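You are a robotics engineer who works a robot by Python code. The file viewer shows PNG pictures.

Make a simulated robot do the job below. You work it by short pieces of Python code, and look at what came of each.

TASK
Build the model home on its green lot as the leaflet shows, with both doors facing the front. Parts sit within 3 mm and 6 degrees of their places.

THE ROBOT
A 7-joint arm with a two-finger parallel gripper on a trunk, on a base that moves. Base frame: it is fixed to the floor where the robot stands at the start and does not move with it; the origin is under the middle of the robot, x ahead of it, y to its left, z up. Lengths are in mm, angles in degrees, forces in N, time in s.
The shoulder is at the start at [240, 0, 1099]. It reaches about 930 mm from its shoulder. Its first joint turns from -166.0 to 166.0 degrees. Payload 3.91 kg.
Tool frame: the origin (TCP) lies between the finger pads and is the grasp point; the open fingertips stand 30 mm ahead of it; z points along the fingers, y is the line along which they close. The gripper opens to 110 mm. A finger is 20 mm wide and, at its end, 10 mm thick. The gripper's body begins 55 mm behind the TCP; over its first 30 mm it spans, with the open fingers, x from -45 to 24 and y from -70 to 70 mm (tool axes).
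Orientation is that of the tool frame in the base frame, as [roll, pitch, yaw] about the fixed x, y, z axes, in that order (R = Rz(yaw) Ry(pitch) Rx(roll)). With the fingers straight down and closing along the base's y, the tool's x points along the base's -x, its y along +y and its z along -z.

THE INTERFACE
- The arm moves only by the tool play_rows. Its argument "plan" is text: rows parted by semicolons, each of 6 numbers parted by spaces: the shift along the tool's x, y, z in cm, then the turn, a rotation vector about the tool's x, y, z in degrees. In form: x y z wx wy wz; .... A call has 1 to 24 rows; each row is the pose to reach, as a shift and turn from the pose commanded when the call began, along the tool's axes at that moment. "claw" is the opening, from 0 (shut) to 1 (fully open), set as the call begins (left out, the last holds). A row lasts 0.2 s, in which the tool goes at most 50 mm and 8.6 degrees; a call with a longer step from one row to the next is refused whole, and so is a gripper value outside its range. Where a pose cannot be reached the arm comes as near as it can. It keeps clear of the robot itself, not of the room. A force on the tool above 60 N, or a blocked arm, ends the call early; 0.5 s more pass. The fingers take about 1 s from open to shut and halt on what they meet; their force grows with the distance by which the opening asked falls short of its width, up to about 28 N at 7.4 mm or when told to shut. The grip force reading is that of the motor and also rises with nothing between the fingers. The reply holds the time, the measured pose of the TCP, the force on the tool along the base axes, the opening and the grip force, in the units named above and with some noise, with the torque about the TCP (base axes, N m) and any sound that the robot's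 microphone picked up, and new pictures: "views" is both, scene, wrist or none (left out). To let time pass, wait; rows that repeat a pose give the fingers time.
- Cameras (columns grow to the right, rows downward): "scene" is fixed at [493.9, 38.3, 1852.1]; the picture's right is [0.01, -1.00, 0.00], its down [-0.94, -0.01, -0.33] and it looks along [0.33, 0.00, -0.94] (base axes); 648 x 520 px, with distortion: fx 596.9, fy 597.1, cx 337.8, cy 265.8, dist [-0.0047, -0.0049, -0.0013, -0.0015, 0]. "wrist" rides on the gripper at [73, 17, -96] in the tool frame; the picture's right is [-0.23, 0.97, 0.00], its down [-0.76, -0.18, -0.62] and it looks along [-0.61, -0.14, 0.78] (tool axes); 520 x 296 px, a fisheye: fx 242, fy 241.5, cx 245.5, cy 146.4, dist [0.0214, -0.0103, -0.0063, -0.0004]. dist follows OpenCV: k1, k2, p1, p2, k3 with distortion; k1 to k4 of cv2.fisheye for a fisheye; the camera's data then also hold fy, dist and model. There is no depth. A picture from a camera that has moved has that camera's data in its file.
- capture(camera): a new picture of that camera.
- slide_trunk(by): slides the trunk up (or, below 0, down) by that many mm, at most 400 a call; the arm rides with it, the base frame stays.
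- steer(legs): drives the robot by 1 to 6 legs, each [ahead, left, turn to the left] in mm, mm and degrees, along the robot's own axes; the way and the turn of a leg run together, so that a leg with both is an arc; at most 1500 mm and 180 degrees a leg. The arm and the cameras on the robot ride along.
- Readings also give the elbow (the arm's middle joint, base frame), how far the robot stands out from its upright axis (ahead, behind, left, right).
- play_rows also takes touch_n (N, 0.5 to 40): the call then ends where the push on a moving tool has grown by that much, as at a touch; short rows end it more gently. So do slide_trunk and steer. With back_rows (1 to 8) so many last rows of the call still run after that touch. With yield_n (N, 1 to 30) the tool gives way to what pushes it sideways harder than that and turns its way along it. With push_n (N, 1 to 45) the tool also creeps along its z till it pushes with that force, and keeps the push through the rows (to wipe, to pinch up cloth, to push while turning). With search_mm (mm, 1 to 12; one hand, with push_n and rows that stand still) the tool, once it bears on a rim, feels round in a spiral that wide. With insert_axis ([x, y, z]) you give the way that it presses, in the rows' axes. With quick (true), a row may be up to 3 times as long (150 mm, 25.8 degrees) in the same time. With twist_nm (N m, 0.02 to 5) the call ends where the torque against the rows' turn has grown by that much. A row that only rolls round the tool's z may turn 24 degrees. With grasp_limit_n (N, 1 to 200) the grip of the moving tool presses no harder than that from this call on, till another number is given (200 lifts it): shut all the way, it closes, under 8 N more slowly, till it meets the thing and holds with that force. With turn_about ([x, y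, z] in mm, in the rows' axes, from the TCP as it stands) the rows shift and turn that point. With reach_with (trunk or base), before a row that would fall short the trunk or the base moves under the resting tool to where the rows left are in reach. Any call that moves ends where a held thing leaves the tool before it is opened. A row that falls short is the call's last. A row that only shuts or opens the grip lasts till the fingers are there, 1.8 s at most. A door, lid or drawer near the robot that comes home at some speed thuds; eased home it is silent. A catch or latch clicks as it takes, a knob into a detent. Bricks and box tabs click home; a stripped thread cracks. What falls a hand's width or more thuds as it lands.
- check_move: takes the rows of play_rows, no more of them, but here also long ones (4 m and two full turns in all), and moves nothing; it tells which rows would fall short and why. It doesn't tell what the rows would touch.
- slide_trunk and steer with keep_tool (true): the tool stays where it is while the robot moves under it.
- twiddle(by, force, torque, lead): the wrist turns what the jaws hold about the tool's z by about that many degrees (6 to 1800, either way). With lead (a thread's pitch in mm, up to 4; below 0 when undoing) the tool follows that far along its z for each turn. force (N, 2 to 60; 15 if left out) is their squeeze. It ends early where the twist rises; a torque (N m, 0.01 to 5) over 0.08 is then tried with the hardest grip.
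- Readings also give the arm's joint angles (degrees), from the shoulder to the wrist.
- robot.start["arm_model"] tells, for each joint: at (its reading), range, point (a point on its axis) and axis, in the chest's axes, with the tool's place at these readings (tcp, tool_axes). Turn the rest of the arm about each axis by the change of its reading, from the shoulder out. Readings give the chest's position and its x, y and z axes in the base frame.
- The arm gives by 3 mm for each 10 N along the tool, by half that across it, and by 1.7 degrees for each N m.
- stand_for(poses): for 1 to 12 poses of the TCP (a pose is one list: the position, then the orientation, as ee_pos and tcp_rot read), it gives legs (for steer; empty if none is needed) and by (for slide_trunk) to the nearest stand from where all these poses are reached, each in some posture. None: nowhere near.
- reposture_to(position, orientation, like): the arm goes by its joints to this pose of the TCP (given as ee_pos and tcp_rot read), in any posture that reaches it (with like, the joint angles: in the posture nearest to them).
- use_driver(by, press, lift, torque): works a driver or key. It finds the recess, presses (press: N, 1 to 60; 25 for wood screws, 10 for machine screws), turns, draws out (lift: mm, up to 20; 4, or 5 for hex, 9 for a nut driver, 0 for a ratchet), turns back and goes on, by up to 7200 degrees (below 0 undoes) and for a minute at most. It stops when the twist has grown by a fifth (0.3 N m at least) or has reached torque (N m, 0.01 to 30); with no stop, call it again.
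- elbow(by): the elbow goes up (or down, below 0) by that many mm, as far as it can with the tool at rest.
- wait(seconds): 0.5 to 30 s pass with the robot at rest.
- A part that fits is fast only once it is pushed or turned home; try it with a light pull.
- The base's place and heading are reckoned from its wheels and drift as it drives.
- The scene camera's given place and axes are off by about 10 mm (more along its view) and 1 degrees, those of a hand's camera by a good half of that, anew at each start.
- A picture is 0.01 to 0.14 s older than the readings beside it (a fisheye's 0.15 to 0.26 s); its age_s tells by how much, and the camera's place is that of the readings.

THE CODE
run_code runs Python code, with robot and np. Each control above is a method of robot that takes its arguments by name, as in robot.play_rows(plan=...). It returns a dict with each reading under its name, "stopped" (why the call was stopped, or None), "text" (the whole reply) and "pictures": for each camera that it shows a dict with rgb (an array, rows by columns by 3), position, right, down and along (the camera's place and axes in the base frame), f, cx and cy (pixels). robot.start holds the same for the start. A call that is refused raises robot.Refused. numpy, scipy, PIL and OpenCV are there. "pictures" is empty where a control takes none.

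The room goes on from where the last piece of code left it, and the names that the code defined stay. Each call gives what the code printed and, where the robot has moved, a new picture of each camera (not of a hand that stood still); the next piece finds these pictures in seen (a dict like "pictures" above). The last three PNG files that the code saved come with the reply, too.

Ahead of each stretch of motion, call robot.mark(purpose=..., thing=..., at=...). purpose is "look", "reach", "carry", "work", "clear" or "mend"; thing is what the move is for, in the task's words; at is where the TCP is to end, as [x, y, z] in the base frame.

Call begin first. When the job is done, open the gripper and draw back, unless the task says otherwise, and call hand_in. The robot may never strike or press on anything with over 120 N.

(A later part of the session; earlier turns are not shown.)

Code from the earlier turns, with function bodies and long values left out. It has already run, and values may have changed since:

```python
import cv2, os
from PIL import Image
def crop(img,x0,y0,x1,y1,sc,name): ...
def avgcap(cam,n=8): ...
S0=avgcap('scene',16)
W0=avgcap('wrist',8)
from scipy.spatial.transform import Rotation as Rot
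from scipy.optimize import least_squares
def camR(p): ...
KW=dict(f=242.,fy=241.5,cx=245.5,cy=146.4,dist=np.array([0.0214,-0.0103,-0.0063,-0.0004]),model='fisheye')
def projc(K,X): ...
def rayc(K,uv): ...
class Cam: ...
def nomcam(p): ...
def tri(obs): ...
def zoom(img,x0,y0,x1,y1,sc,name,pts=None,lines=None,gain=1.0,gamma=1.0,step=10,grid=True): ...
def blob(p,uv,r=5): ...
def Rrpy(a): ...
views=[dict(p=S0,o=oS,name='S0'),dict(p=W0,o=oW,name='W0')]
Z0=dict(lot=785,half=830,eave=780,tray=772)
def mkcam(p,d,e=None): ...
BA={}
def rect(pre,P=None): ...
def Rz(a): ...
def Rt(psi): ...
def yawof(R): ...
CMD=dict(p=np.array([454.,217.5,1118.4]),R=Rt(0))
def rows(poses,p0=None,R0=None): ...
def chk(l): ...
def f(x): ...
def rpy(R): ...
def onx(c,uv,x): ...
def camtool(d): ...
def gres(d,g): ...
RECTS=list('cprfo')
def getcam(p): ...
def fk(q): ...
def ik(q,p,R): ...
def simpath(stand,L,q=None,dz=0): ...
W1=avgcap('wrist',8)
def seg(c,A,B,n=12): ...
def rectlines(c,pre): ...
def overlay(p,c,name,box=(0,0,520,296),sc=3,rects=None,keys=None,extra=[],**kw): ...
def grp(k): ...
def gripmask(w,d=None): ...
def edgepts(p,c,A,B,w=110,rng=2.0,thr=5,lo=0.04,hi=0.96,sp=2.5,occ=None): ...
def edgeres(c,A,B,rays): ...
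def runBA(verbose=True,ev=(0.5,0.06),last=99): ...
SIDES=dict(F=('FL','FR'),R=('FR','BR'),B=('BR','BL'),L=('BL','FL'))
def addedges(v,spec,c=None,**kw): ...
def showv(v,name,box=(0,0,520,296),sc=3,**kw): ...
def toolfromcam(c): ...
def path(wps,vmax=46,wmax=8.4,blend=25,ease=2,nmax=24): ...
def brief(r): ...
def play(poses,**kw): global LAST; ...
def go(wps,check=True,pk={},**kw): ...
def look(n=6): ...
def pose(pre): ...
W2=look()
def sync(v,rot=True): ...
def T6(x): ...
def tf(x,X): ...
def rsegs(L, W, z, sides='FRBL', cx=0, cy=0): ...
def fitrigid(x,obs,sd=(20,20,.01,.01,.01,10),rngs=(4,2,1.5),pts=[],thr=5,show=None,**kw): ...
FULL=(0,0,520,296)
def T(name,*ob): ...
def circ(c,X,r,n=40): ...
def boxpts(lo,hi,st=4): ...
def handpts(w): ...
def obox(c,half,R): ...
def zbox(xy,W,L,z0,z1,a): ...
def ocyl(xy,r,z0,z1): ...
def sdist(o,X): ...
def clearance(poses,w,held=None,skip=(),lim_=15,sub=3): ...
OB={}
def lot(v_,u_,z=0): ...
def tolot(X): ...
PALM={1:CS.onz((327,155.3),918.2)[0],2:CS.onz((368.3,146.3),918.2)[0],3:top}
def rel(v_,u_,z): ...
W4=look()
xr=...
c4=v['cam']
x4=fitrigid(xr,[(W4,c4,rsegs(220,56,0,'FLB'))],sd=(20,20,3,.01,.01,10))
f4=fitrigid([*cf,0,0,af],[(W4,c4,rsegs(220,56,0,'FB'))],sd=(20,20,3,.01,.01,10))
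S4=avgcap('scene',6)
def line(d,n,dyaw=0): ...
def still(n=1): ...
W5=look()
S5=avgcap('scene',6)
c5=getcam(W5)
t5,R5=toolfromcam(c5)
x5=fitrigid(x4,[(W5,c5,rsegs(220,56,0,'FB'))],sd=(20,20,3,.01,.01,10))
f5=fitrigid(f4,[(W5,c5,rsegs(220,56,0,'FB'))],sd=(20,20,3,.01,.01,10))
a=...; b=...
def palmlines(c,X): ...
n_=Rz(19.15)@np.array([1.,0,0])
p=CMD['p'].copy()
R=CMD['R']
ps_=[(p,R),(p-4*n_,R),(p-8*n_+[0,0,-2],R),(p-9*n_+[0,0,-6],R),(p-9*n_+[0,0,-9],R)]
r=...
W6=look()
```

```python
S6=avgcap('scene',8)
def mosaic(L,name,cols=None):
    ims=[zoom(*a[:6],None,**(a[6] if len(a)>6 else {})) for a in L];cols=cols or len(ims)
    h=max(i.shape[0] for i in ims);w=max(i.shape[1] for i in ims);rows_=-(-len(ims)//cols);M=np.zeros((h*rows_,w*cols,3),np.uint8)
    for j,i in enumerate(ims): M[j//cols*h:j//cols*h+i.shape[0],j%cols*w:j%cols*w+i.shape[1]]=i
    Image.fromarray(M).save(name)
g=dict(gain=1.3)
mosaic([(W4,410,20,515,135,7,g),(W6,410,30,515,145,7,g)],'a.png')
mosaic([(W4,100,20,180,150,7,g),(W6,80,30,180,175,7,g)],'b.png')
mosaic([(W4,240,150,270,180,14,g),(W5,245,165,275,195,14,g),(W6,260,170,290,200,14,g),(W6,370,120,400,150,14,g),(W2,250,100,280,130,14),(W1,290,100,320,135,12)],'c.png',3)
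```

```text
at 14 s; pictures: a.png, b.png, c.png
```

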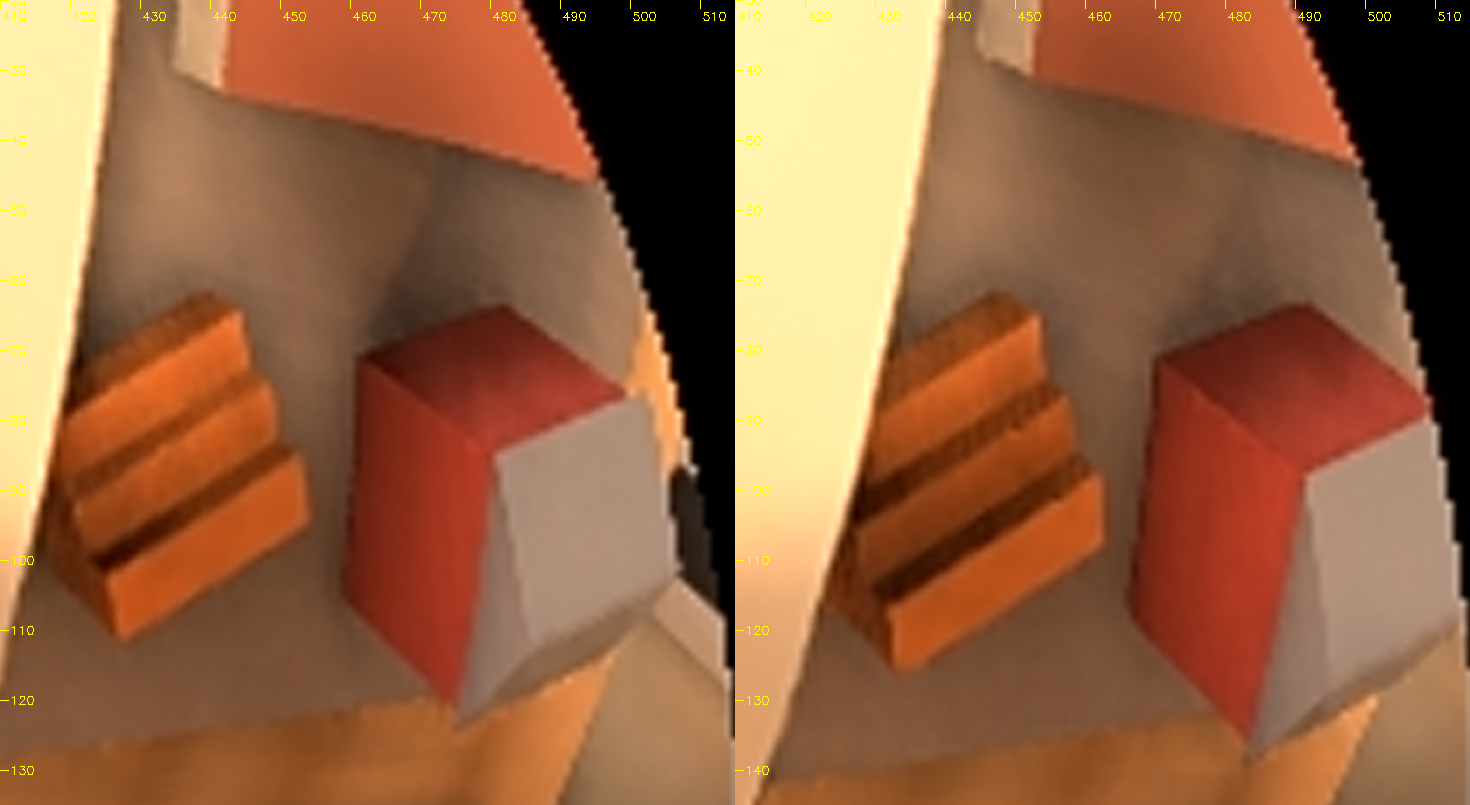

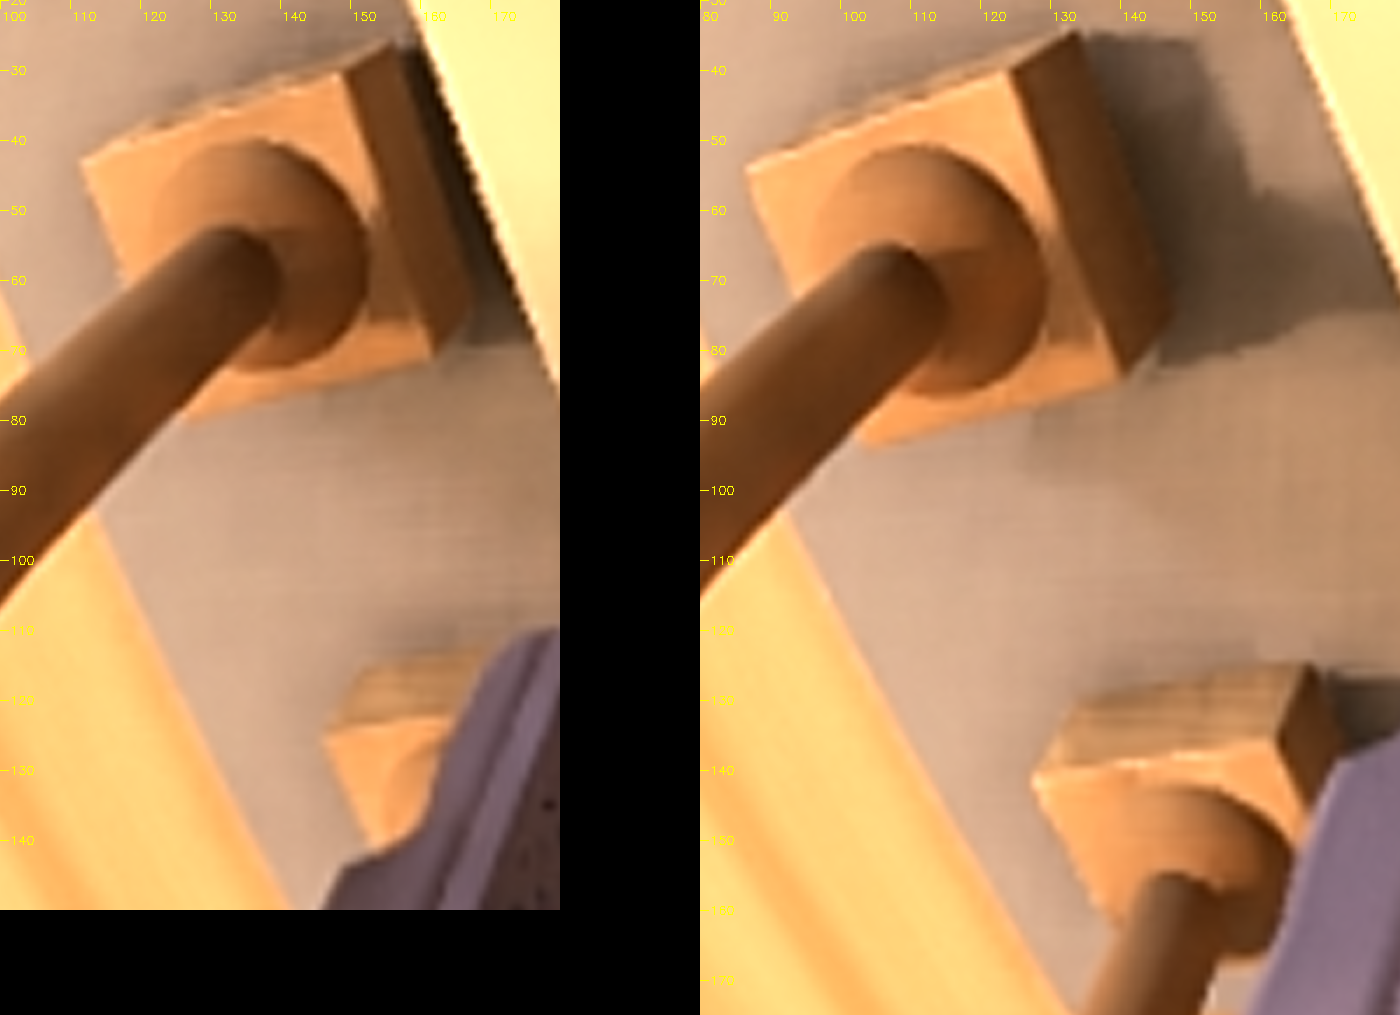

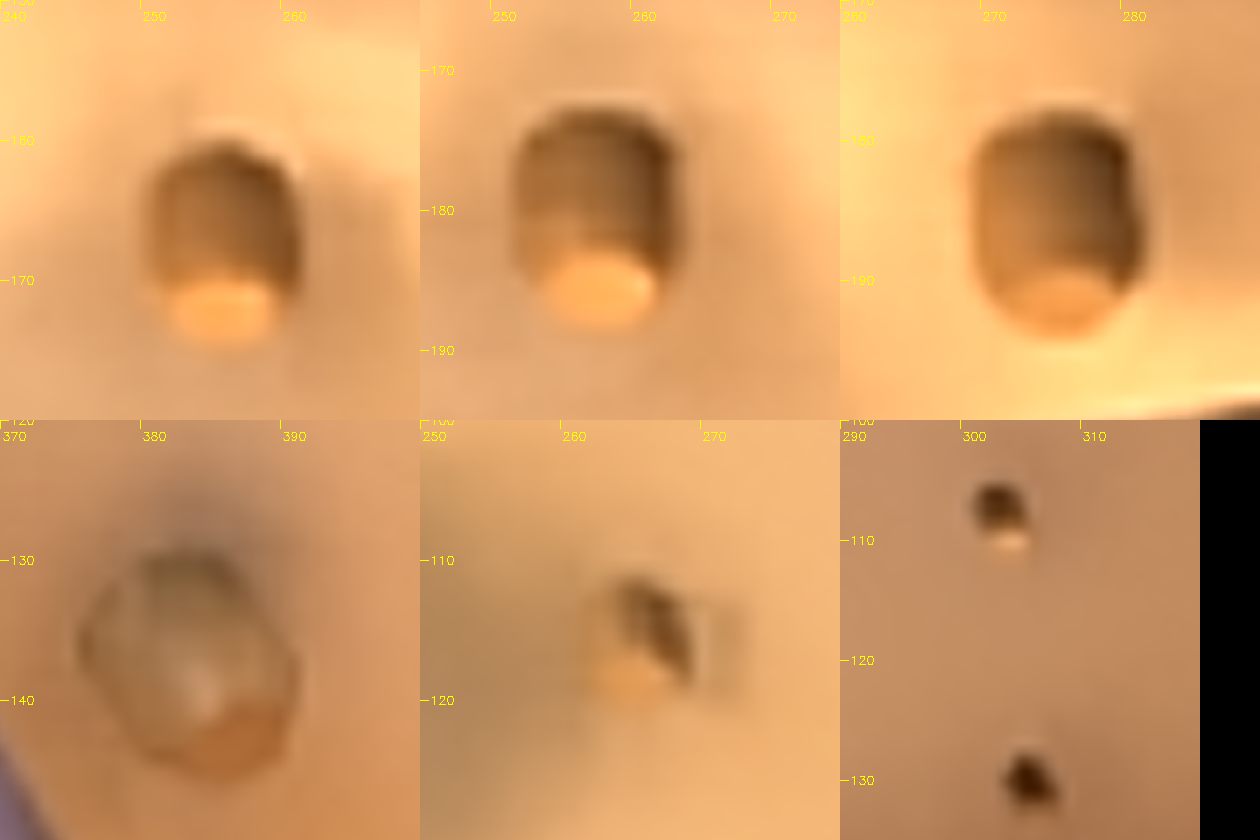

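```python
V={v['name']:v for v in views}
V['W6']=dict(p=W6,o={},name='W6',st=1,sg=2);views.append(V['W6'])
addedges(V['W6'],dict(f='FB',o='B'),c=getcam(W6),rng=3)
obs=dict(hold_2FR=dict(S0=(375.7,183.7),W2=(191,78.3),W4=(148.5,30),W6=(124,39.6)),
hold_2FL=dict(S0=(359.6,187.4),W2=(197.5,102.5),W4=(161.8,71.3),W6=(139.7,84)),
hold_2BR=dict(W2=(166,83.7),W4=(111.2,43),W6=(86.4,54),W3=(140.8,129)),
hold_2BL=dict(S0=(355.3,173.3),W4=(126.3,80.7),W6=(103.5,94.2)),
hold_3FR=dict(W2=(173,14.8),W3=(141,38),S0=(412.3,175.5)),
hold_3FL=dict(W2=(180,43),W3=(155,77.3),S0=(396.6,179.2)),
hold_1BR=dict(S0=(334,178),W4=(146.3,125),W6=(127.3,141)),
hold_1FR=dict(S0=(338.3,192),W6=(162,135.3)),
stop_a=dict(W2=(391.8,111),W4=(454.3,94.5),W6=(462.7,107.5),S0=(368.7,314.7),W1=(174,109)),
stop_b=dict(W2=(370.7,124),W4=(427.7,111.7),W6=(433,126.3),S0=(355,300.3),W1=(187.5,120.3)),
sheave_BR=dict(W2=(411.5,104.5),W4=(480.7,85),W6=(491.3,97.3),S0=(382.3,320),W1=(160.3,107.3)),
sheave_BL=dict(W2=(411.7,131.5),W4=(475.5,123),W6=(483.5,138.7),W1=(178,93.5)),
sheave_FR=dict(W2=(434,96.3),W4=(502,76),S0=(394,340),W1=(147.3,91.3)),
sheave_FL=dict(S0=(370,353.5),W1=(165.5,78)),
oBL=dict(W2=(379.5,72.5),W4=(441.7,33.3),W6=(452.5,41.3)))
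Z0.update(hold=797.5,stop=805,sheave=820);RECTS+=['hold_2','sheave_']
for k,d in obs.items():
    for n,u in d.items(): V[n]['o'][k]=u
for n in('W2','W3','W4','W6'): V[n]['sg']=1;V[n]['ev']=(0.7,0.1)
runBA()
for q in RECTS: rect(q)
CS=V['S0']['cam'];LC,LA=pose('c');ZL=LC[2]
for k in BA['P']:
    if grp(k)=='lot': print(k,tolot(BA['P'][k]))
for n in('W2','W3','W4','W6'):
    t,R=toolfromcam(V[n]['cam']);p=V[n]['p'];print(n,t,R[:,2].round(4).tolist(),'ee-vis',p['ee'][0]-t,'cmd-vis',p['cmd'][0]-t)
```

```text
S0 e [ 0. -0.  0.  0. -0.  0.] {'hold_2FR': [-0.3, -0.5], 'hold_2FL': [-0.5, -0.6], 'hold_2BL': [-0.3, -0.9], 'hold_3FR': [0.9, 0.0], 'hold_3FL': [0.5, -0.2], 'hold_1BR': [-0.8, -0.6], 'hold_1FR': [-1.2, -0.1]} {'pFL-pFR': (0.1, 0.6)}
W0 e [-0.04  0.05 -0.06 -0.01  0.03  0.01] {} {}
W1 e [-0.1   0.03 -0.05 -0.02  0.03  0.01] {'sheave_BL': [0.3, 1.5]} {'pFL-pFR': (0.3, 0.6)}
W2 e [ 0.07  0.14  0.63  0.07 -0.03 -0.14] {'hold_2FR': [-1.3, -0.1], 'hold_2FL': [-0.6, -0.4], 'hold_2BR': [-1.4, -0.1], 'hold_3FR': [-0.2, 0.3], 'hold_3FL': [0.5, 0.1]} {}
W3 e [ 0.63  0.31 -0.6   0.1  -0.06 -0.1 ] {'hold_2BR': [-1.6, 0.3]} {}
W4 e [ 0.21 -1.53  1.1  -0.09  0.05 -0.04] {'hold_2BR': [0.3, -0.1], 'sheave_FR': [0.1, -1.2]} {'fBR-fBL': (-0.5, 0.1)}
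W6 e [-0.4  -0.    0.06 -0.02  0.09 -0.01] {'hold_2FL': [0.4, 0.3]} {'fBR-fBL': (0.7, 0.2)}
ds [10.28  3.08 12.45  0.05 -0.34 -0.37] [2.67 2.82 1.91 0.14 0.14 0.12]
dw [-7.01  0.32  7.56 -0.77  0.09  0.08] [0.2  0.55 1.02 0.07 0.07 0.08] grip rms 0.65 st [[-6.15  1.53  0.46]]
cube 835.0(1.3) eave 796.1(1.1) half 835.6(1.1) hold 797.3(1.3) lot 801.4(1.1) ridge 813.2(2.4) sheave 819.9(1.1) stop 804.8(1.1) tray 782.9(2.0)
c ctr [711.91 266.88 801.42] size 360.4 270.0 ang 15.34 15.34
p ctr [762.2  318.08 801.42] size 220.6 112.4 ang 15.34 15.34
r ctr [964.39 -67.34 835.63] size 219.2 56.3 ang 18.96 18.96
f ctr [885.39 -58.59 835.63] size 219.4 56.2 ang 14.3 14.3
o ctr [ 772.91 -185.74  796.12] size 230.7 124.4 ang 15.52 15.51
cube_ ctr [ 774.48 -186.16  834.99] size 29.3 29.4 ang 15.41 15.4
hold_2 ctr [1041.61   -0.88  797.28] size 32.8 32.2 ang 15.13 15.37
sheave_ ctr [720.39 -23.88 819.88] size 47.1 39.3 ang 31.22 31.19
cBL [135.01 180.18   0.  ]
cBR [ 135.01 -180.19    0.  ]
cFL [-135.01  180.19    0.  ]
cFR [-135.01 -180.18    0.  ]
dB [134.42 -82.11   0.  ]
dF [-134.84  -82.47    0.  ]
hC1 [ 50.07 -97.12   0.  ]
hC2 [  50.3  -165.06    0.  ]
hC3 [-29.69 -97.29   0.  ]
hC4 [ -29.69 -165.07    0.  ]
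hP1 [-40.02 148.1    0.  ]
hP2 [-104.01  147.92    0.  ]
hP3 [-89.77  81.84   0.  ]
hS [-104.77  -40.27    0.  ]
pBL [118.25 146.36   0.  ]
pBR [118.26 -74.2    0.  ]
pFL [  5.83 146.35   0.  ]
pFR [  5.84 -74.21   0.  ]
wFL [-134.7    15.76    0.  ]
wFR [-134.67   -9.25    0.  ]
W2 [963.93 -67.58 965.94] [-0.0037, 0.0011, -1.0] ee-vis [-0.93  0.68 -0.04] cmd-vis [-0.85  0.43 -0.94]
W3 [965.18 -68.98 873.38] [-0.002, 0.0024, -1.0] ee-vis [ 0.02 -0.42  0.32] cmd-vis [-0.52 -0.42 -0.35]
W4 [952.62  10.75 873.16] [-0.0039, -0.001, -1.0] ee-vis [-2.02  1.35 -0.56] cmd-vis [-1.11 -0.11 -1.16]
W6 [943.5    9.32 850.56] [-0.0037, 0.0021, -1.0] ee-vis [-1.   -2.12  0.04] cmd-vis [-0.33 -0.84 -0.65]
at 14 s; pictures: none, as the robot has not moved
```

```python
def peglines(c,X,h=8,R=np.eye(3)):
    a=np.linspace(0,2*np.pi,30);return [c.proj(np.array(X)+np.c_[r*np.cos(a),r*np.sin(a),0*a+z]@R.T) for z,r in[(0,4),(h,2.5)]]
c6=V['W6']['cam'];sync(V['W6'])
x6=np.r_[xr[:3]-19*n_+[-1,2,0],0,0,19.2]
x6=fitrigid(x6,[(S6,CS,rsegs(220,56,0,'FRLB')),(W6,c6,rsegs(220,56,0,'FB'))])
t6,R6=toolfromcam(c6);print('in hand',R6.T@(x6[:3]-t6),yawof(R6)-90-x6[5])
for h in(7,8,9): print(h,Rz(-x6[5])@(c6.onz((275.7,191.7),x6[2]+h)[0]-x6[:3]))
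cf,af=pose('f')
for h in(7,8,9): print(h,Rz(-af)@(c6.onz((386.8,142.8),cf[2]+h)[0]-cf))
LP=[lot(a,b) for a in(34,90) for b in(-34,106)]
mosaic([(W6,260,170,290,200,14,dict(lines=peglines(c6,tf(x6,(0,70,0))))),(W6,370,120,400,150,14,dict(lines=peglines(c6,cf+Rz(af)@[0,70,0]))),
 (W1,290,100,320,135,12,dict(lines=sum([peglines(V['W1']['cam'],X) for X in LP],[]))),(W0,330,125,360,160,12,dict(lines=sum([peglines(V['W0']['cam'],X) for X in LP],[])))]+
 [(S0,x-10,y-10,x+10,y+10,21,dict(lines=sum([peglines(CS,X) for X in LP],[]))) for x,y in[(144,304),(148,334),(221,287),(226,316)]],'a.png',4)
OB.pop('rear',None)
HALF=boxpts((-28,-110,-52.5),(28,110,0),6)
held=(tf(x6,HALF)-t6)@R6
off=R6.T@(x6[:3]-t6)
psiP=LA-90;tp=lot(90,36,52.5)-Rt(psiP)@off;print(tp)
p=CMD['p']
wps=[(p[0]-3,p[1],935,109),(835,55,965,70),(735,170,965,5),(745,290,950,-50),(tp[0],tp[1],tp[2]+35,psiP)]
PP=path(wps,blend=45);clearance(PP,56,held,skip=('table',),lim_=30)
```

```text
vision tool [943.5    9.32 850.56] 109.28 [-0.0037, 0.0021, -1.0] cmd [943.17   8.48 849.91] 109.06
fit [951.34 -10.25 835.64  -0.    -0.    21.17] sd [0.09 0.21 0.01 0.01 0.01 0.05] [(0, 45, 0.18), (0, 10, -0.1), (0, 5, -0.24), (0, 25, -0.08), (1, 21, -0.06), (1, 29, 0.08)]
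in hand [21.11 -0.98 14.85] -1.8876696449623402
7 [ 0.31 70.52  7.  ]
8 [ 0.19 69.31  8.  ]
9 [ 0.07 68.09  9.  ]
7 [-0.71 70.31  7.  ]
8 [ 0.02 69.39  8.  ]
9 [ 0.74 68.48  9.  ]
[795.71 305.3  868.77]
26 rows; {('rail', 'crown1'): (10.1, 0), ('rail', 'crown2'): (9.6, 0), ('f+', 'front'): (6.3, 0), ('f+', 'frontpeg'): (29.5, 0), ('f-', 'crown1'): (22.9, 0), ('f-', 'crown2'): (23.8, 0), ('held', 'leaflet'): (8.4, 1), ('held', 'crown3'): (21.4, 0), ('held', 'front'): (9.3, 2)}
at 14 s; pictures: a.png
```

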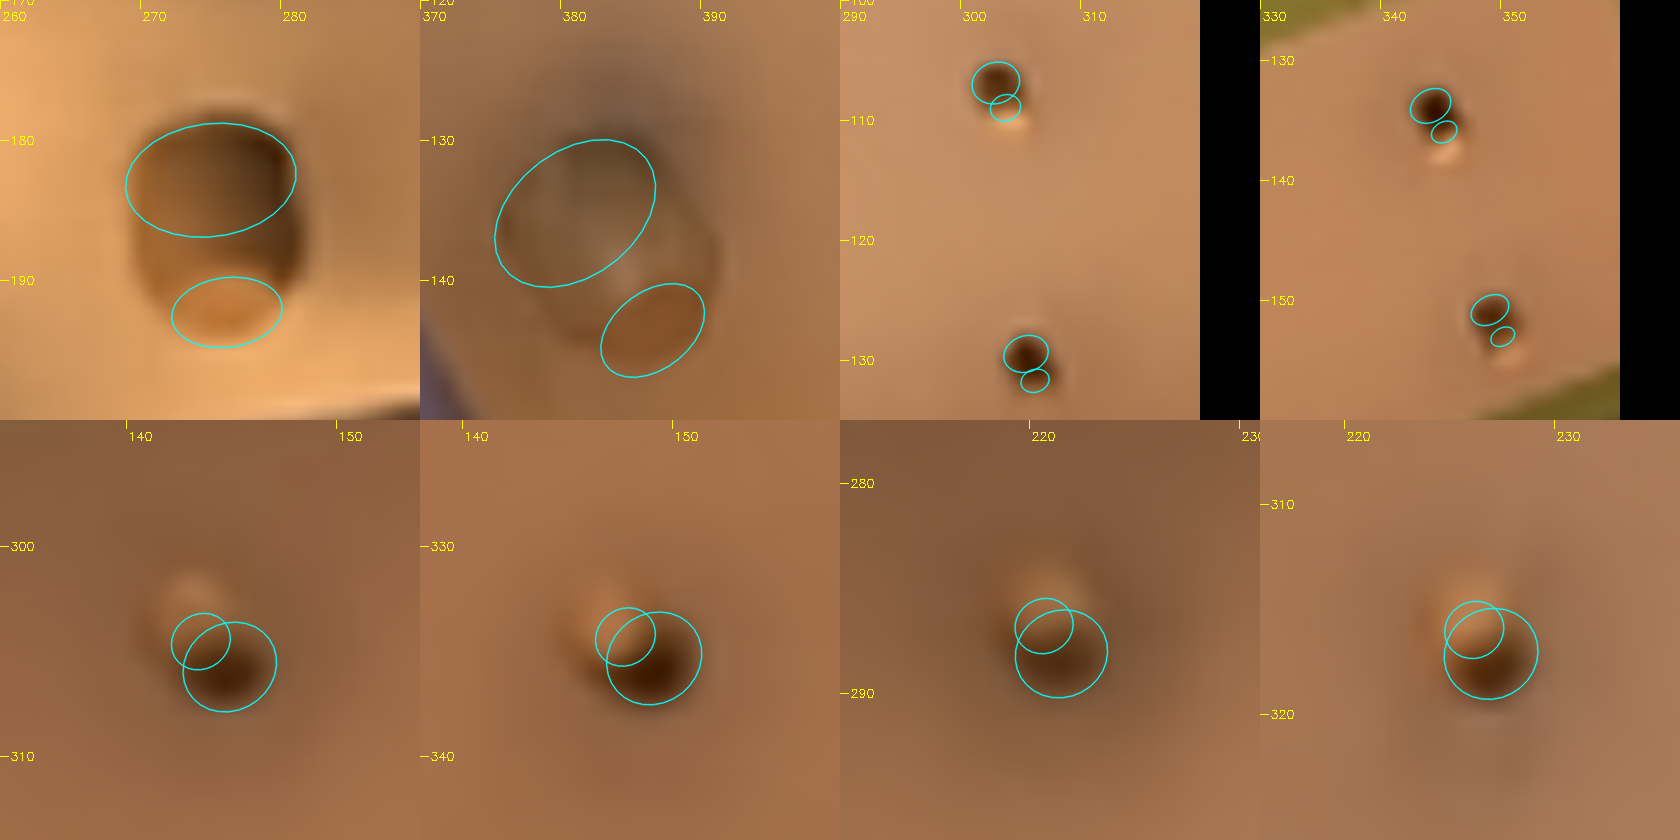

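```python
robot.mark(purpose='carry',thing='rear half of the model home',at=tp.round(1).tolist())
p=CMD['p'].copy()
PL1=path([(p[0],p[1]-1,925,109.3),(p[0]-30,p[1]-9,945,107)],vmax=30,blend=15);clearance(PL1,56,held,skip=('table',),lim_=12)
r=play(PL1)
wps=[(815,40,960,72),(728,165,960,5),(745,285,945,-50),(tp[0],tp[1],tp[2]+32,psiP)]
PP=path(wps,blend=45,ease=1);clearance(PP,56,held,skip=('table',),lim_=40)
print(robot.check_move(plan=rows(PP[:24]))['text'])
```

```text
6 rows; {('rail', 'crown1'): (9.9, 0), ('rail', 'crown2'): (9.4, 0), ('f+', 'front'): (6.7, 0), ('held', 'leaflet'): (8.6, 0), ('held', 'front'): (10.6, 2)}
t 15.3 ee [912.8, -1.2, 943.6] [-179.9, 0.2, -73.4] F [-0.4, 0.8, -1.5] T [0.01, 0.01, -0.01] w 55.6 27.2 q [-54.2, 105.1, 94.1, 105.9, -103.4, -82.1, -141.9] elb [600.4, 172.4, 1194.2] stopped None
    joints allow a turn about the tool's z of [310.0, -30.0]
23 rows; {('held', 'frontpeg'): (33.0, 0), ('held', 'lot'): (31.6, 22)}
would fall short: row 23 (row 23: joint 2, 7 at its end (1 is at the shoulder); short by 3.0 mm and 94.0 degrees; another posture of the arm reaches the last pose; with reach_with the robot looks for a place from which the rows are in reach)
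at 15 s; pictures: scene, wrist
```

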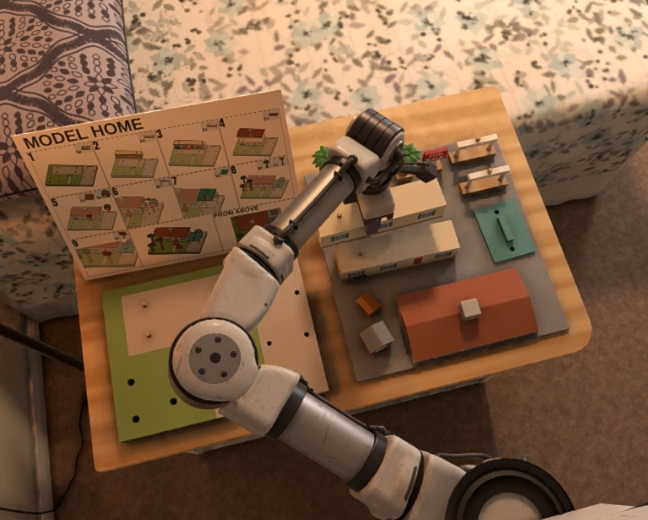

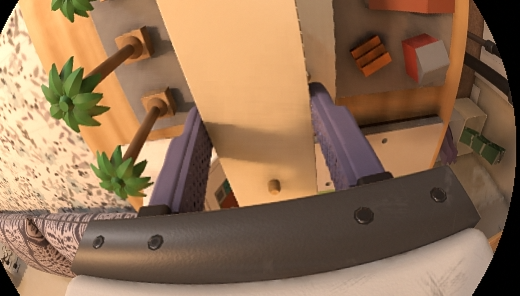

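```python
def rows(poses,p0=None,R0=None):
    p0=CMD['p'] if p0 is None else p0; R0=CMD['R'] if R0 is None else R0
    out=[];prev=np.zeros(3)
    for p,R in poses:
        d=R0.T@(np.array(p,float)-p0)/10; w=Rot.from_matrix(R0.T@R).as_rotvec(degrees=True);n=np.linalg.norm(w)
        if n>1e-6:
            w2=w*(1-360/n)
            if np.linalg.norm(w2-prev)<np.linalg.norm(w-prev): w=w2
        prev=w;out.append(' '.join('%.3f'%v for v in np.r_[d,w]))
    return '; '.join(out)
W7=look(3)
t=robot.check_move(plan=rows(PP+PP[-1:]))['text'];print(t)
if 'short: row' not in t:
    r=play(PP+PP[-1:])
    W8=look();S8=avgcap('scene',6)
    overlay(W8,getcam(W8),'a.png',rects='cp',gain=1.1)
```

```text
cmd [913.5    0.32 945.  ] 107.0 ee [912.8, -1.2, 943.6] cam->tool [911.52  -0.75 944.29] 106.65 z [0.0004, 0.0025, -1.0]
every row is in reach
t 20.6 ee [795.8, 304.9, 900.4] [-179.9, 0.1, 105.3] F [-0.4, -1.3, -1.5] T [-0.02, -0.06, 0.01] w 55.6 26.9 q [-80.6, 89.7, 88.8, 88.6, -89.7, -91.2, 81.8] elb [439.3, 224.9, 1098.1] stopped None
    joints allow a turn about the tool's z of [90.0, -250.0]
cmd [795.71 305.3  900.77] -74.66 ee [795.8, 304.9, 900.4] cam->tool [797.2  305.3  899.92] -74.75 z [-0.0001, 0.0011, -1.0]
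at 21 s; pictures: scene, wrist, a.png
```

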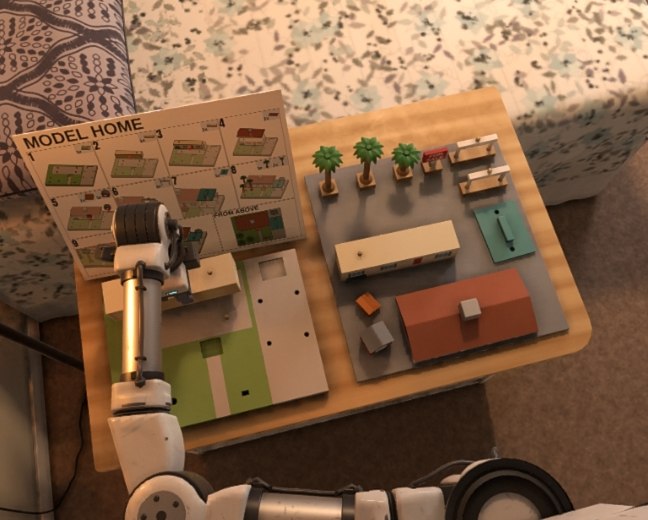

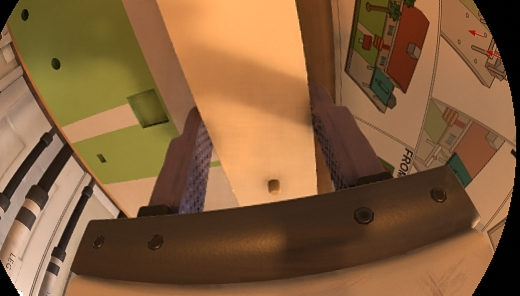

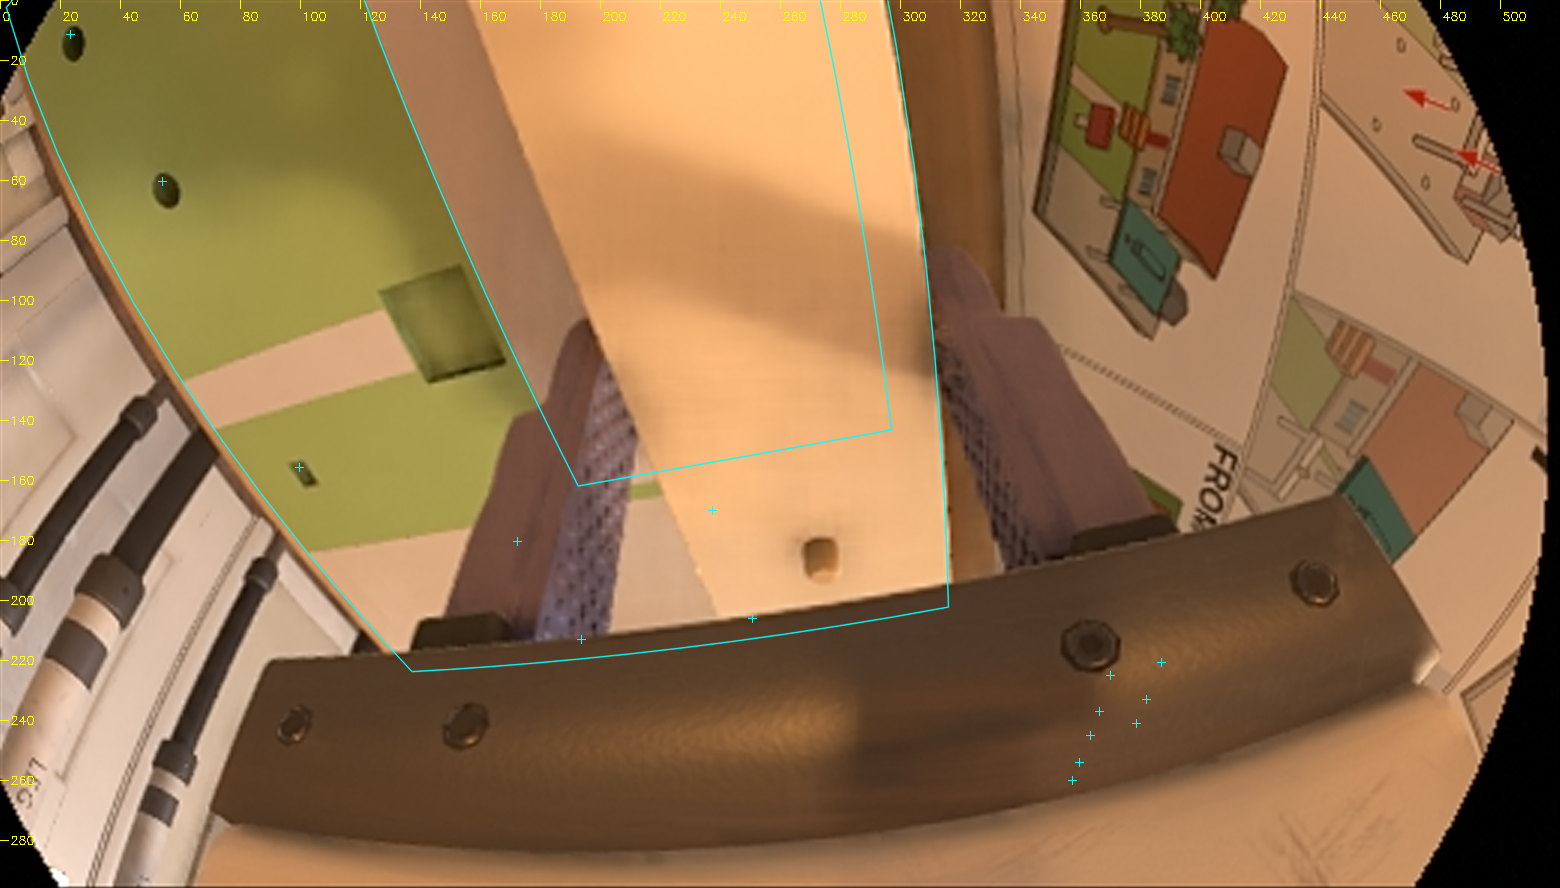

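```python
def curvepts(p,c,Xs,rng=2.5,thr=5):
    img=p.get('f32',p['rgb']).astype(np.float32);U=c.proj(Xs);Tn=np.roll(U,-1,0)-np.roll(U,1,0);Tn/=np.linalg.norm(Tn,axis=1)[:,None];N=Tn[:,::-1]*[1,-1]
    mask=gripmask(p.get('w',110)) if p['model']=='fisheye' else np.zeros(img.shape[:2],np.uint8)
    ss=np.arange(-rng-1,rng+1.01,0.125);out=[]
    for u,nn in zip(U,N):
        if not(2<u[0]<img.shape[1]-3 and 2<u[1]<img.shape[0]-3) or mask[int(round(u[1])),int(round(u[0]))]: continue
        Q=(u+ss[:,None]*nn)[None];pr=cv2.remap(img,Q[...,0].astype(np.float32),Q[...,1].astype(np.float32),cv2.INTER_CUBIC)[0]
        g=np.linalg.norm(pr[8:]-pr[:-8],axis=1);j=np.argmax(g)
        if g[j]<thr or j in(0,len(g)-1): continue
        w=np.clip(g-0.6*g[j],0,None)*(np.abs(np.arange(len(g))-j)<10);out.append(u+nn*(w*ss[4:-4]).sum()/w.sum())
    return np.array(out).reshape(-1,2)
def holefit(p,c,X,r,rngs=(2.5,1.5),verbose=True):
    X=np.array(X,float)
    if len(X)==2: X=c.onz(X,ZL)[0]
    a=np.linspace(0,2*np.pi,36,endpoint=False)
    for rng in rngs:
        u=curvepts(p,c,X+np.c_[r*np.cos(a),r*np.sin(a),0*a],rng);Y=c.onz(u,X[2])[:,:2]
        so=least_squares(lambda x:np.linalg.norm(Y-x[:2],axis=1)-x[2],[X[0],X[1],r],loss='cauchy',f_scale=0.3);X[:2]=so.x[:2];r=so.x[2]
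    if verbose: print('hole',tolot(X),'r',round(r,2),len(u),np.std(so.fun).round(2))
    return c.proj(X)[0]
c=getcam(W8)
v=V['W8']=dict(p=W8,o=dict(hP2=holefit(W8,c,(24.5,14.5),6),hP3=holefit(W8,c,(55.5,63.5),6),wFL=(62,127.5),wFR=(72,142.7),dF=(102.5,184)),name='W8',st=1,sg=1.5,ev=(0.8,0.12));views.append(v)
v['o']['hS']=blob(W8,(101,158),8)
runBA(False)
addedges(v,dict(c='F',p='F'),rng=1.5);addedges(v,dict(x=[('dF','dB')]),hi=0.65,rng=1.5)
runBA(last=1);CS=V['S0']['cam'];LC,LA=pose('c');ZL=LC[2];print(LC,LA)
sync(v);t8,R8=toolfromcam(v['cam'])
x8=np.r_[t8+R8@off,0,0,LA+180]
x8=fitrigid(x8,[(S8,CS,rsegs(220,56,0,'FRLB')),(W8,v['cam'],rsegs(220,56,0,'FB'))],sd=(3,3,1,.5,.5,3),rngs=(3,2,1.5),show={0:('a.png',(90,220,290,350),7),1:('b.png',FULL,3)})
print('half in lot',tolot(x8[:3]),x8[5]-180-LA,'in hand',R8.T@(x8[:3]-t8))
zoom(W8,258,170,290,200,20,'c.png',lines=peglines(v['cam'],tf(x8,(0,70,0))))
```

```text
hole [-104.1   144.19    0.  ] r 6.46 19 0.19
hole [-90.05  78.27   0.  ] r 6.4 36 0.11
W8 e [-0.28  1.25 -0.03  0.05  0.02 -0.16] {} {}
ds [ 7.3   7.38 11.71  0.26 -0.14 -0.28] [2.31 2.65 1.88 0.13 0.12 0.11]
dw [-6.84  0.25  7.49 -0.81  0.    0.12] [0.2  0.55 1.   0.06 0.07 0.07] grip rms 0.66 st [[-5.34  1.16  0.45]]
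cube 835.3(1.2) eave 796.3(1.1) half 836.0(1.0) hold 801.7(1.1) lot 802.1(1.1) ridge 813.6(2.3) sheave 820.0(1.1) stop 805.1(1.1) tray 783.4(2.0)
[712.67 265.6  802.11] 15.231695862285537
vision tool [796.69 306.61 899.83] -74.91 [-0.0004, 0.002, -1.0] cmd [795.71 305.3  900.77] -74.66
fit [790.44 328.28 884.85  -0.1   -0.02 195.81] sd [0.08 0.2  0.13 0.13 0.36 0.04] [(0, 39, -0.01), (0, 12, 0.04), (0, 4, 0.24), (0, 41, -0.03), (1, 22, -0.01), (1, 28, 0.05)]
half in lot [91.51 40.05 82.74] 0.5737588862145877 in hand [22.52 -0.39 15.03]
at 21 s; pictures: a.png, b.png, c.png
```

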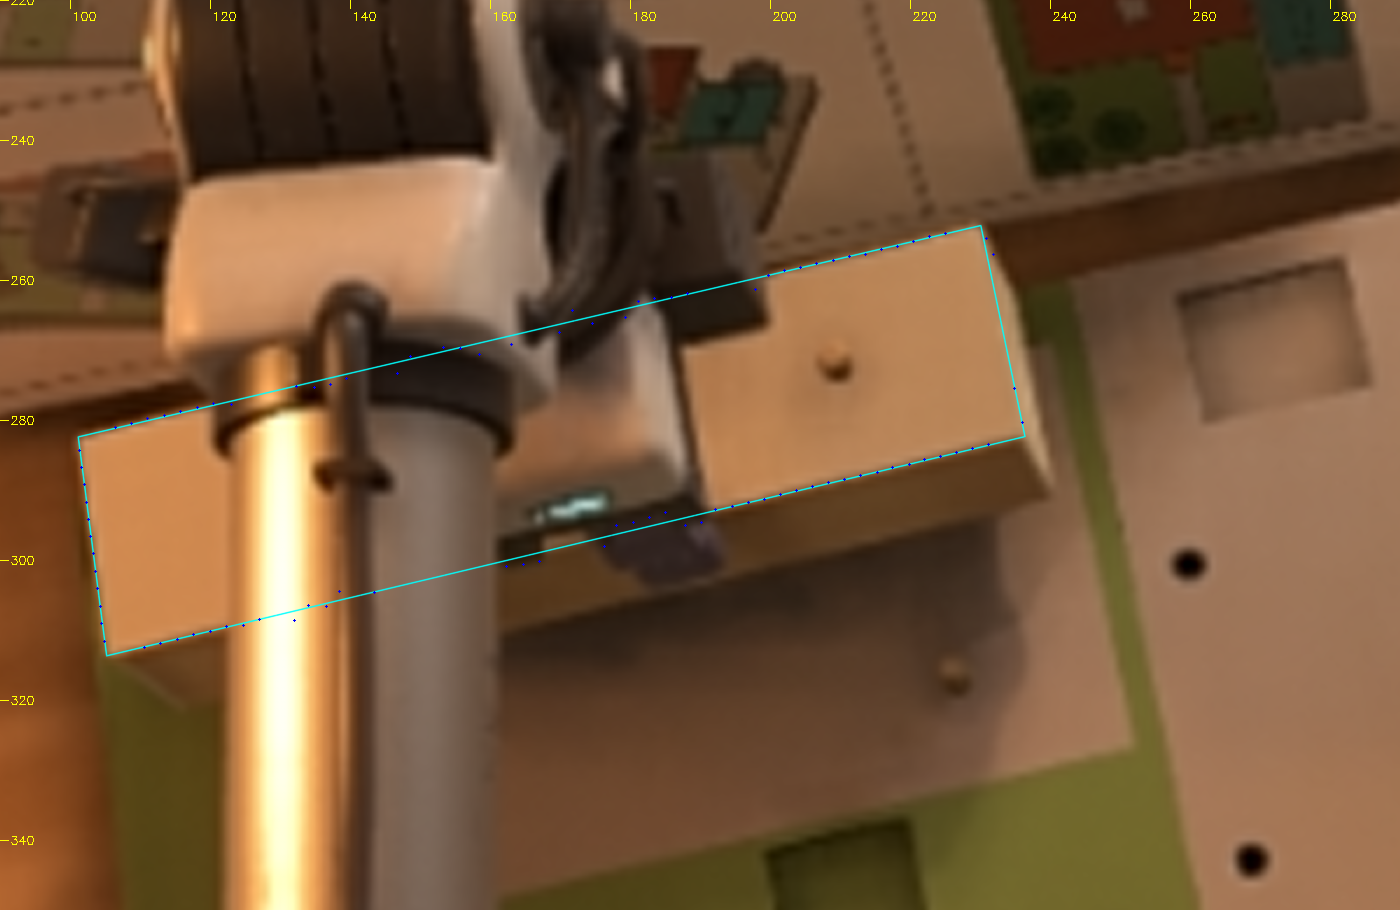

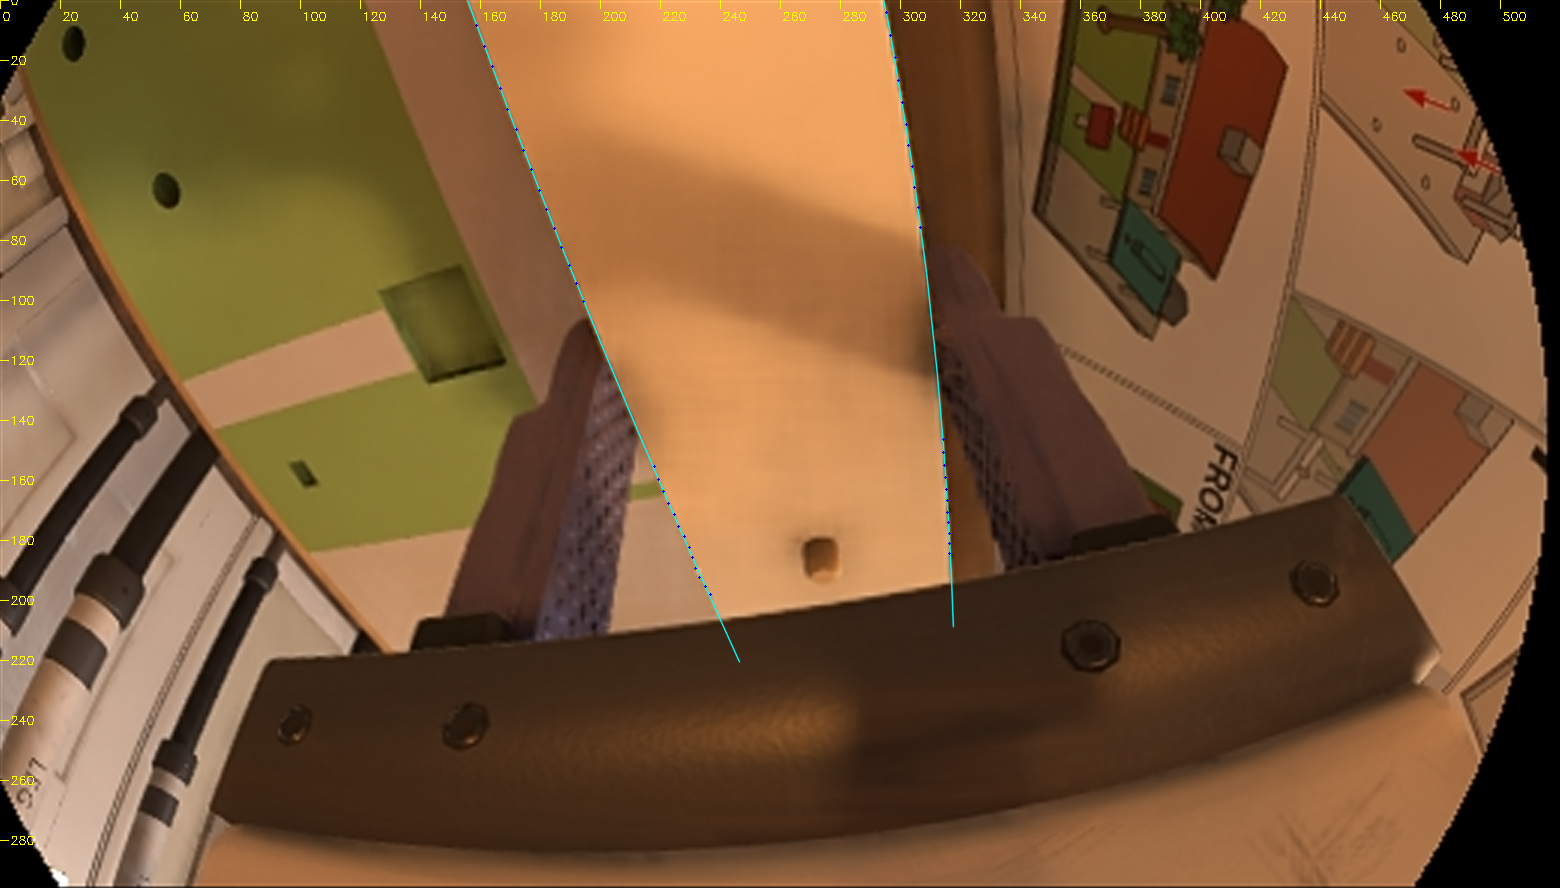

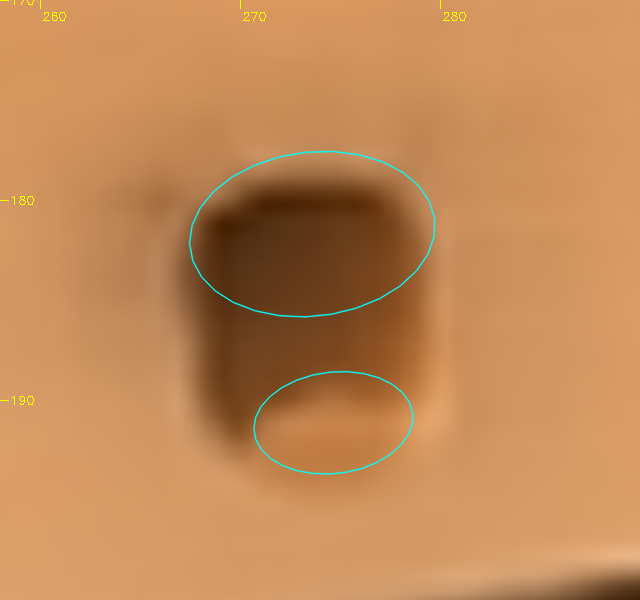

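```python
import inspect
_ls=least_squares
def least_squares(*a,**k):
    if k.get('max_nfev')==15: k['max_nfev']=60;k['ftol']=1e-7
    return _ls(*a,**k)
def shiftpart(xp,target,dyaw,n=3,tail=1):
    """move so that the part's point xp goes to target, turning by dyaw about it"""
    p0,R0=CMD['p'].copy(),CMD['R'].copy();out=[]
    for i in range(n):
        a=(i+1)/n;Q=Rz(dyaw*a);out.append((xp+(target-xp)*a+Q@(p0-xp),Q@R0))
    return out+out[-1:]*tail
def pnp(p,holes={},segs=[],pts={},c0=None,rngs=(3.5,2,1.5),ev=(1.5,0.15),show=None):
    """refine a wrist camera against the fixed model"""
    c0=c0 or getcam(p);e=np.zeros(6);P=BA['P']
    def mk(e): return Cam(c0.K,Rot.from_rotvec(np.radians(e[3:])).as_matrix()@c0.R,c0.t+e[:3])
    for rng in rngs:
        c=mk(e);O=[(P[k],np.array(u,float),0.5) for k,u in pts.items()]
        for k,r in holes.items():
            try: O.append((P[k],holefit(p,c,P[k],r,(rng,1.5),False),0.2))
            except Exception as ex: pass
        E=[(A,B,edgepts(p,c,A,B,rng=rng)) for A,B in segs];E=[(A,B,rayc(KW,u),u) for A,B,u in E if len(u)>1]
        def res(e):
            c=mk(e);r=[(c.proj(X)[0]-u)/s_ for X,u,s_ in O]
            r=[np.sign(q)*2*np.sqrt(np.log1p(q*q/4)) for q in r]
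            for A,B,ry,u in E: q=edgeres(c,A,B,ry)/0.4;r.append(np.sign(q)*np.sqrt(np.log1p(q*q))*min(1,2.5/np.sqrt(len(u))))
            return np.concatenate(r+[e/np.repeat(ev,3)])
        so=least_squares(res,e);e=so.x
    c=mk(e);print('pnp e',e,[(c.proj(X)[0]-u).round(1).tolist() for X,u,s_ in O],[(len(u),round(float(np.median(edgeres(c,A,B,ry))),2)) for A,B,ry,u in E])
    if show: showv(dict(p=p,o={i:o[1] for i,o in enumerate(O)},e={i:q[3] for i,q in enumerate(E)}),show,gain=1.1)
    return c
def lotsegs(which):
    P=BA['P'];d={}
    for q in 'cp':
        for a,(k1,k2) in SIDES.items(): d[q+a]=(P[q+k1],P[q+k2])
    bk=Rz(LA)@np.array([105.,0,0])
    d['wL']=(P['wFL'],P['wFL']+bk);d['wR']=(P['wFR'],P['wFR']+bk);d['d']=(P['dF'],P['dB']);d['dF']=(P['dF'],P['dF']+(P['dB']-P['dF'])*0.45)
    return [d[k] for k in which.split()]
xp=lot(91.5,39.7,82.7)
play(shiftpart(xp,lot(90,36,69),-0.57))
W9=look();S9=avgcap('scene',6)
c9=pnp(W9,dict(hP3=6.5,hP2=6.5),lotsegs('cF pF wL wR dF'),show='b.png');sync(dict(cam=c9));t9,R9=toolfromcam(c9)
x9=fitrigid(np.r_[lot(90,36,69),0,0,LA+180],[(S9,CS,rsegs(220,56,0,'FRLB')),(W9,c9,rsegs(220,56,0,'FB'))],sd=(3,3,1,.5,.5,3),rngs=(3,2,1.5),show={0:('a.png',(90,220,290,350),7)})
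print('half in lot',tolot(x9[:3]),x9[5]-180-LA,'in hand',R9.T@(x9[:3]-t9))
```

```text
t 21.5 ee [796.3, 300.9, 886.1] [-179.9, 0.0, 104.7] F [0.6, -0.4, -1.5] T [-0.02, 0.01, -0.01] w 55.6 26.6 q [-80.8, 88.5, 89.7, 89.4, -88.5, -90.4, 81.7] elb [442.4, 224.5, 1090.4] stopped None
    joints allow a turn about the tool's z of [90.0, -250.0]
cmd [796.   302.58 886.13] -75.48 ee [796.3, 300.9, 886.1] cam->tool [796.59 300.86 885.91] -75.33 z [-0.0016, -0.0002, -1.0]
pnp e [-1.3   1.1   0.46 -0.15 -0.12  0.02] [[-1.2, -0.2], [0.2, 0.1]] [(45, 0.77), (36, -0.1), (29, 0.43), (28, -0.13), (22, -0.52)]
vision tool [795.51 301.73 886.57] -75.31 [0.0006, -0.0028, -1.0] cmd [796.   302.58 886.13] -75.48
fit [789.62 322.99 871.69   0.14  -0.19 195.46] sd [0.08 0.23 0.14 0.15 0.38 0.05] [(0, 43, 0.28), (0, 12, 0.06), (0, 3, 0.92), (0, 41, -0.17), (1, 22, -0.29), (1, 28, -0.05)]
half in lot [89.33 35.16 69.59] 0.22499540979884713 in hand [22.1  -0.3  14.81]
at 22 s; pictures: scene, wrist, b.png, a.png
```

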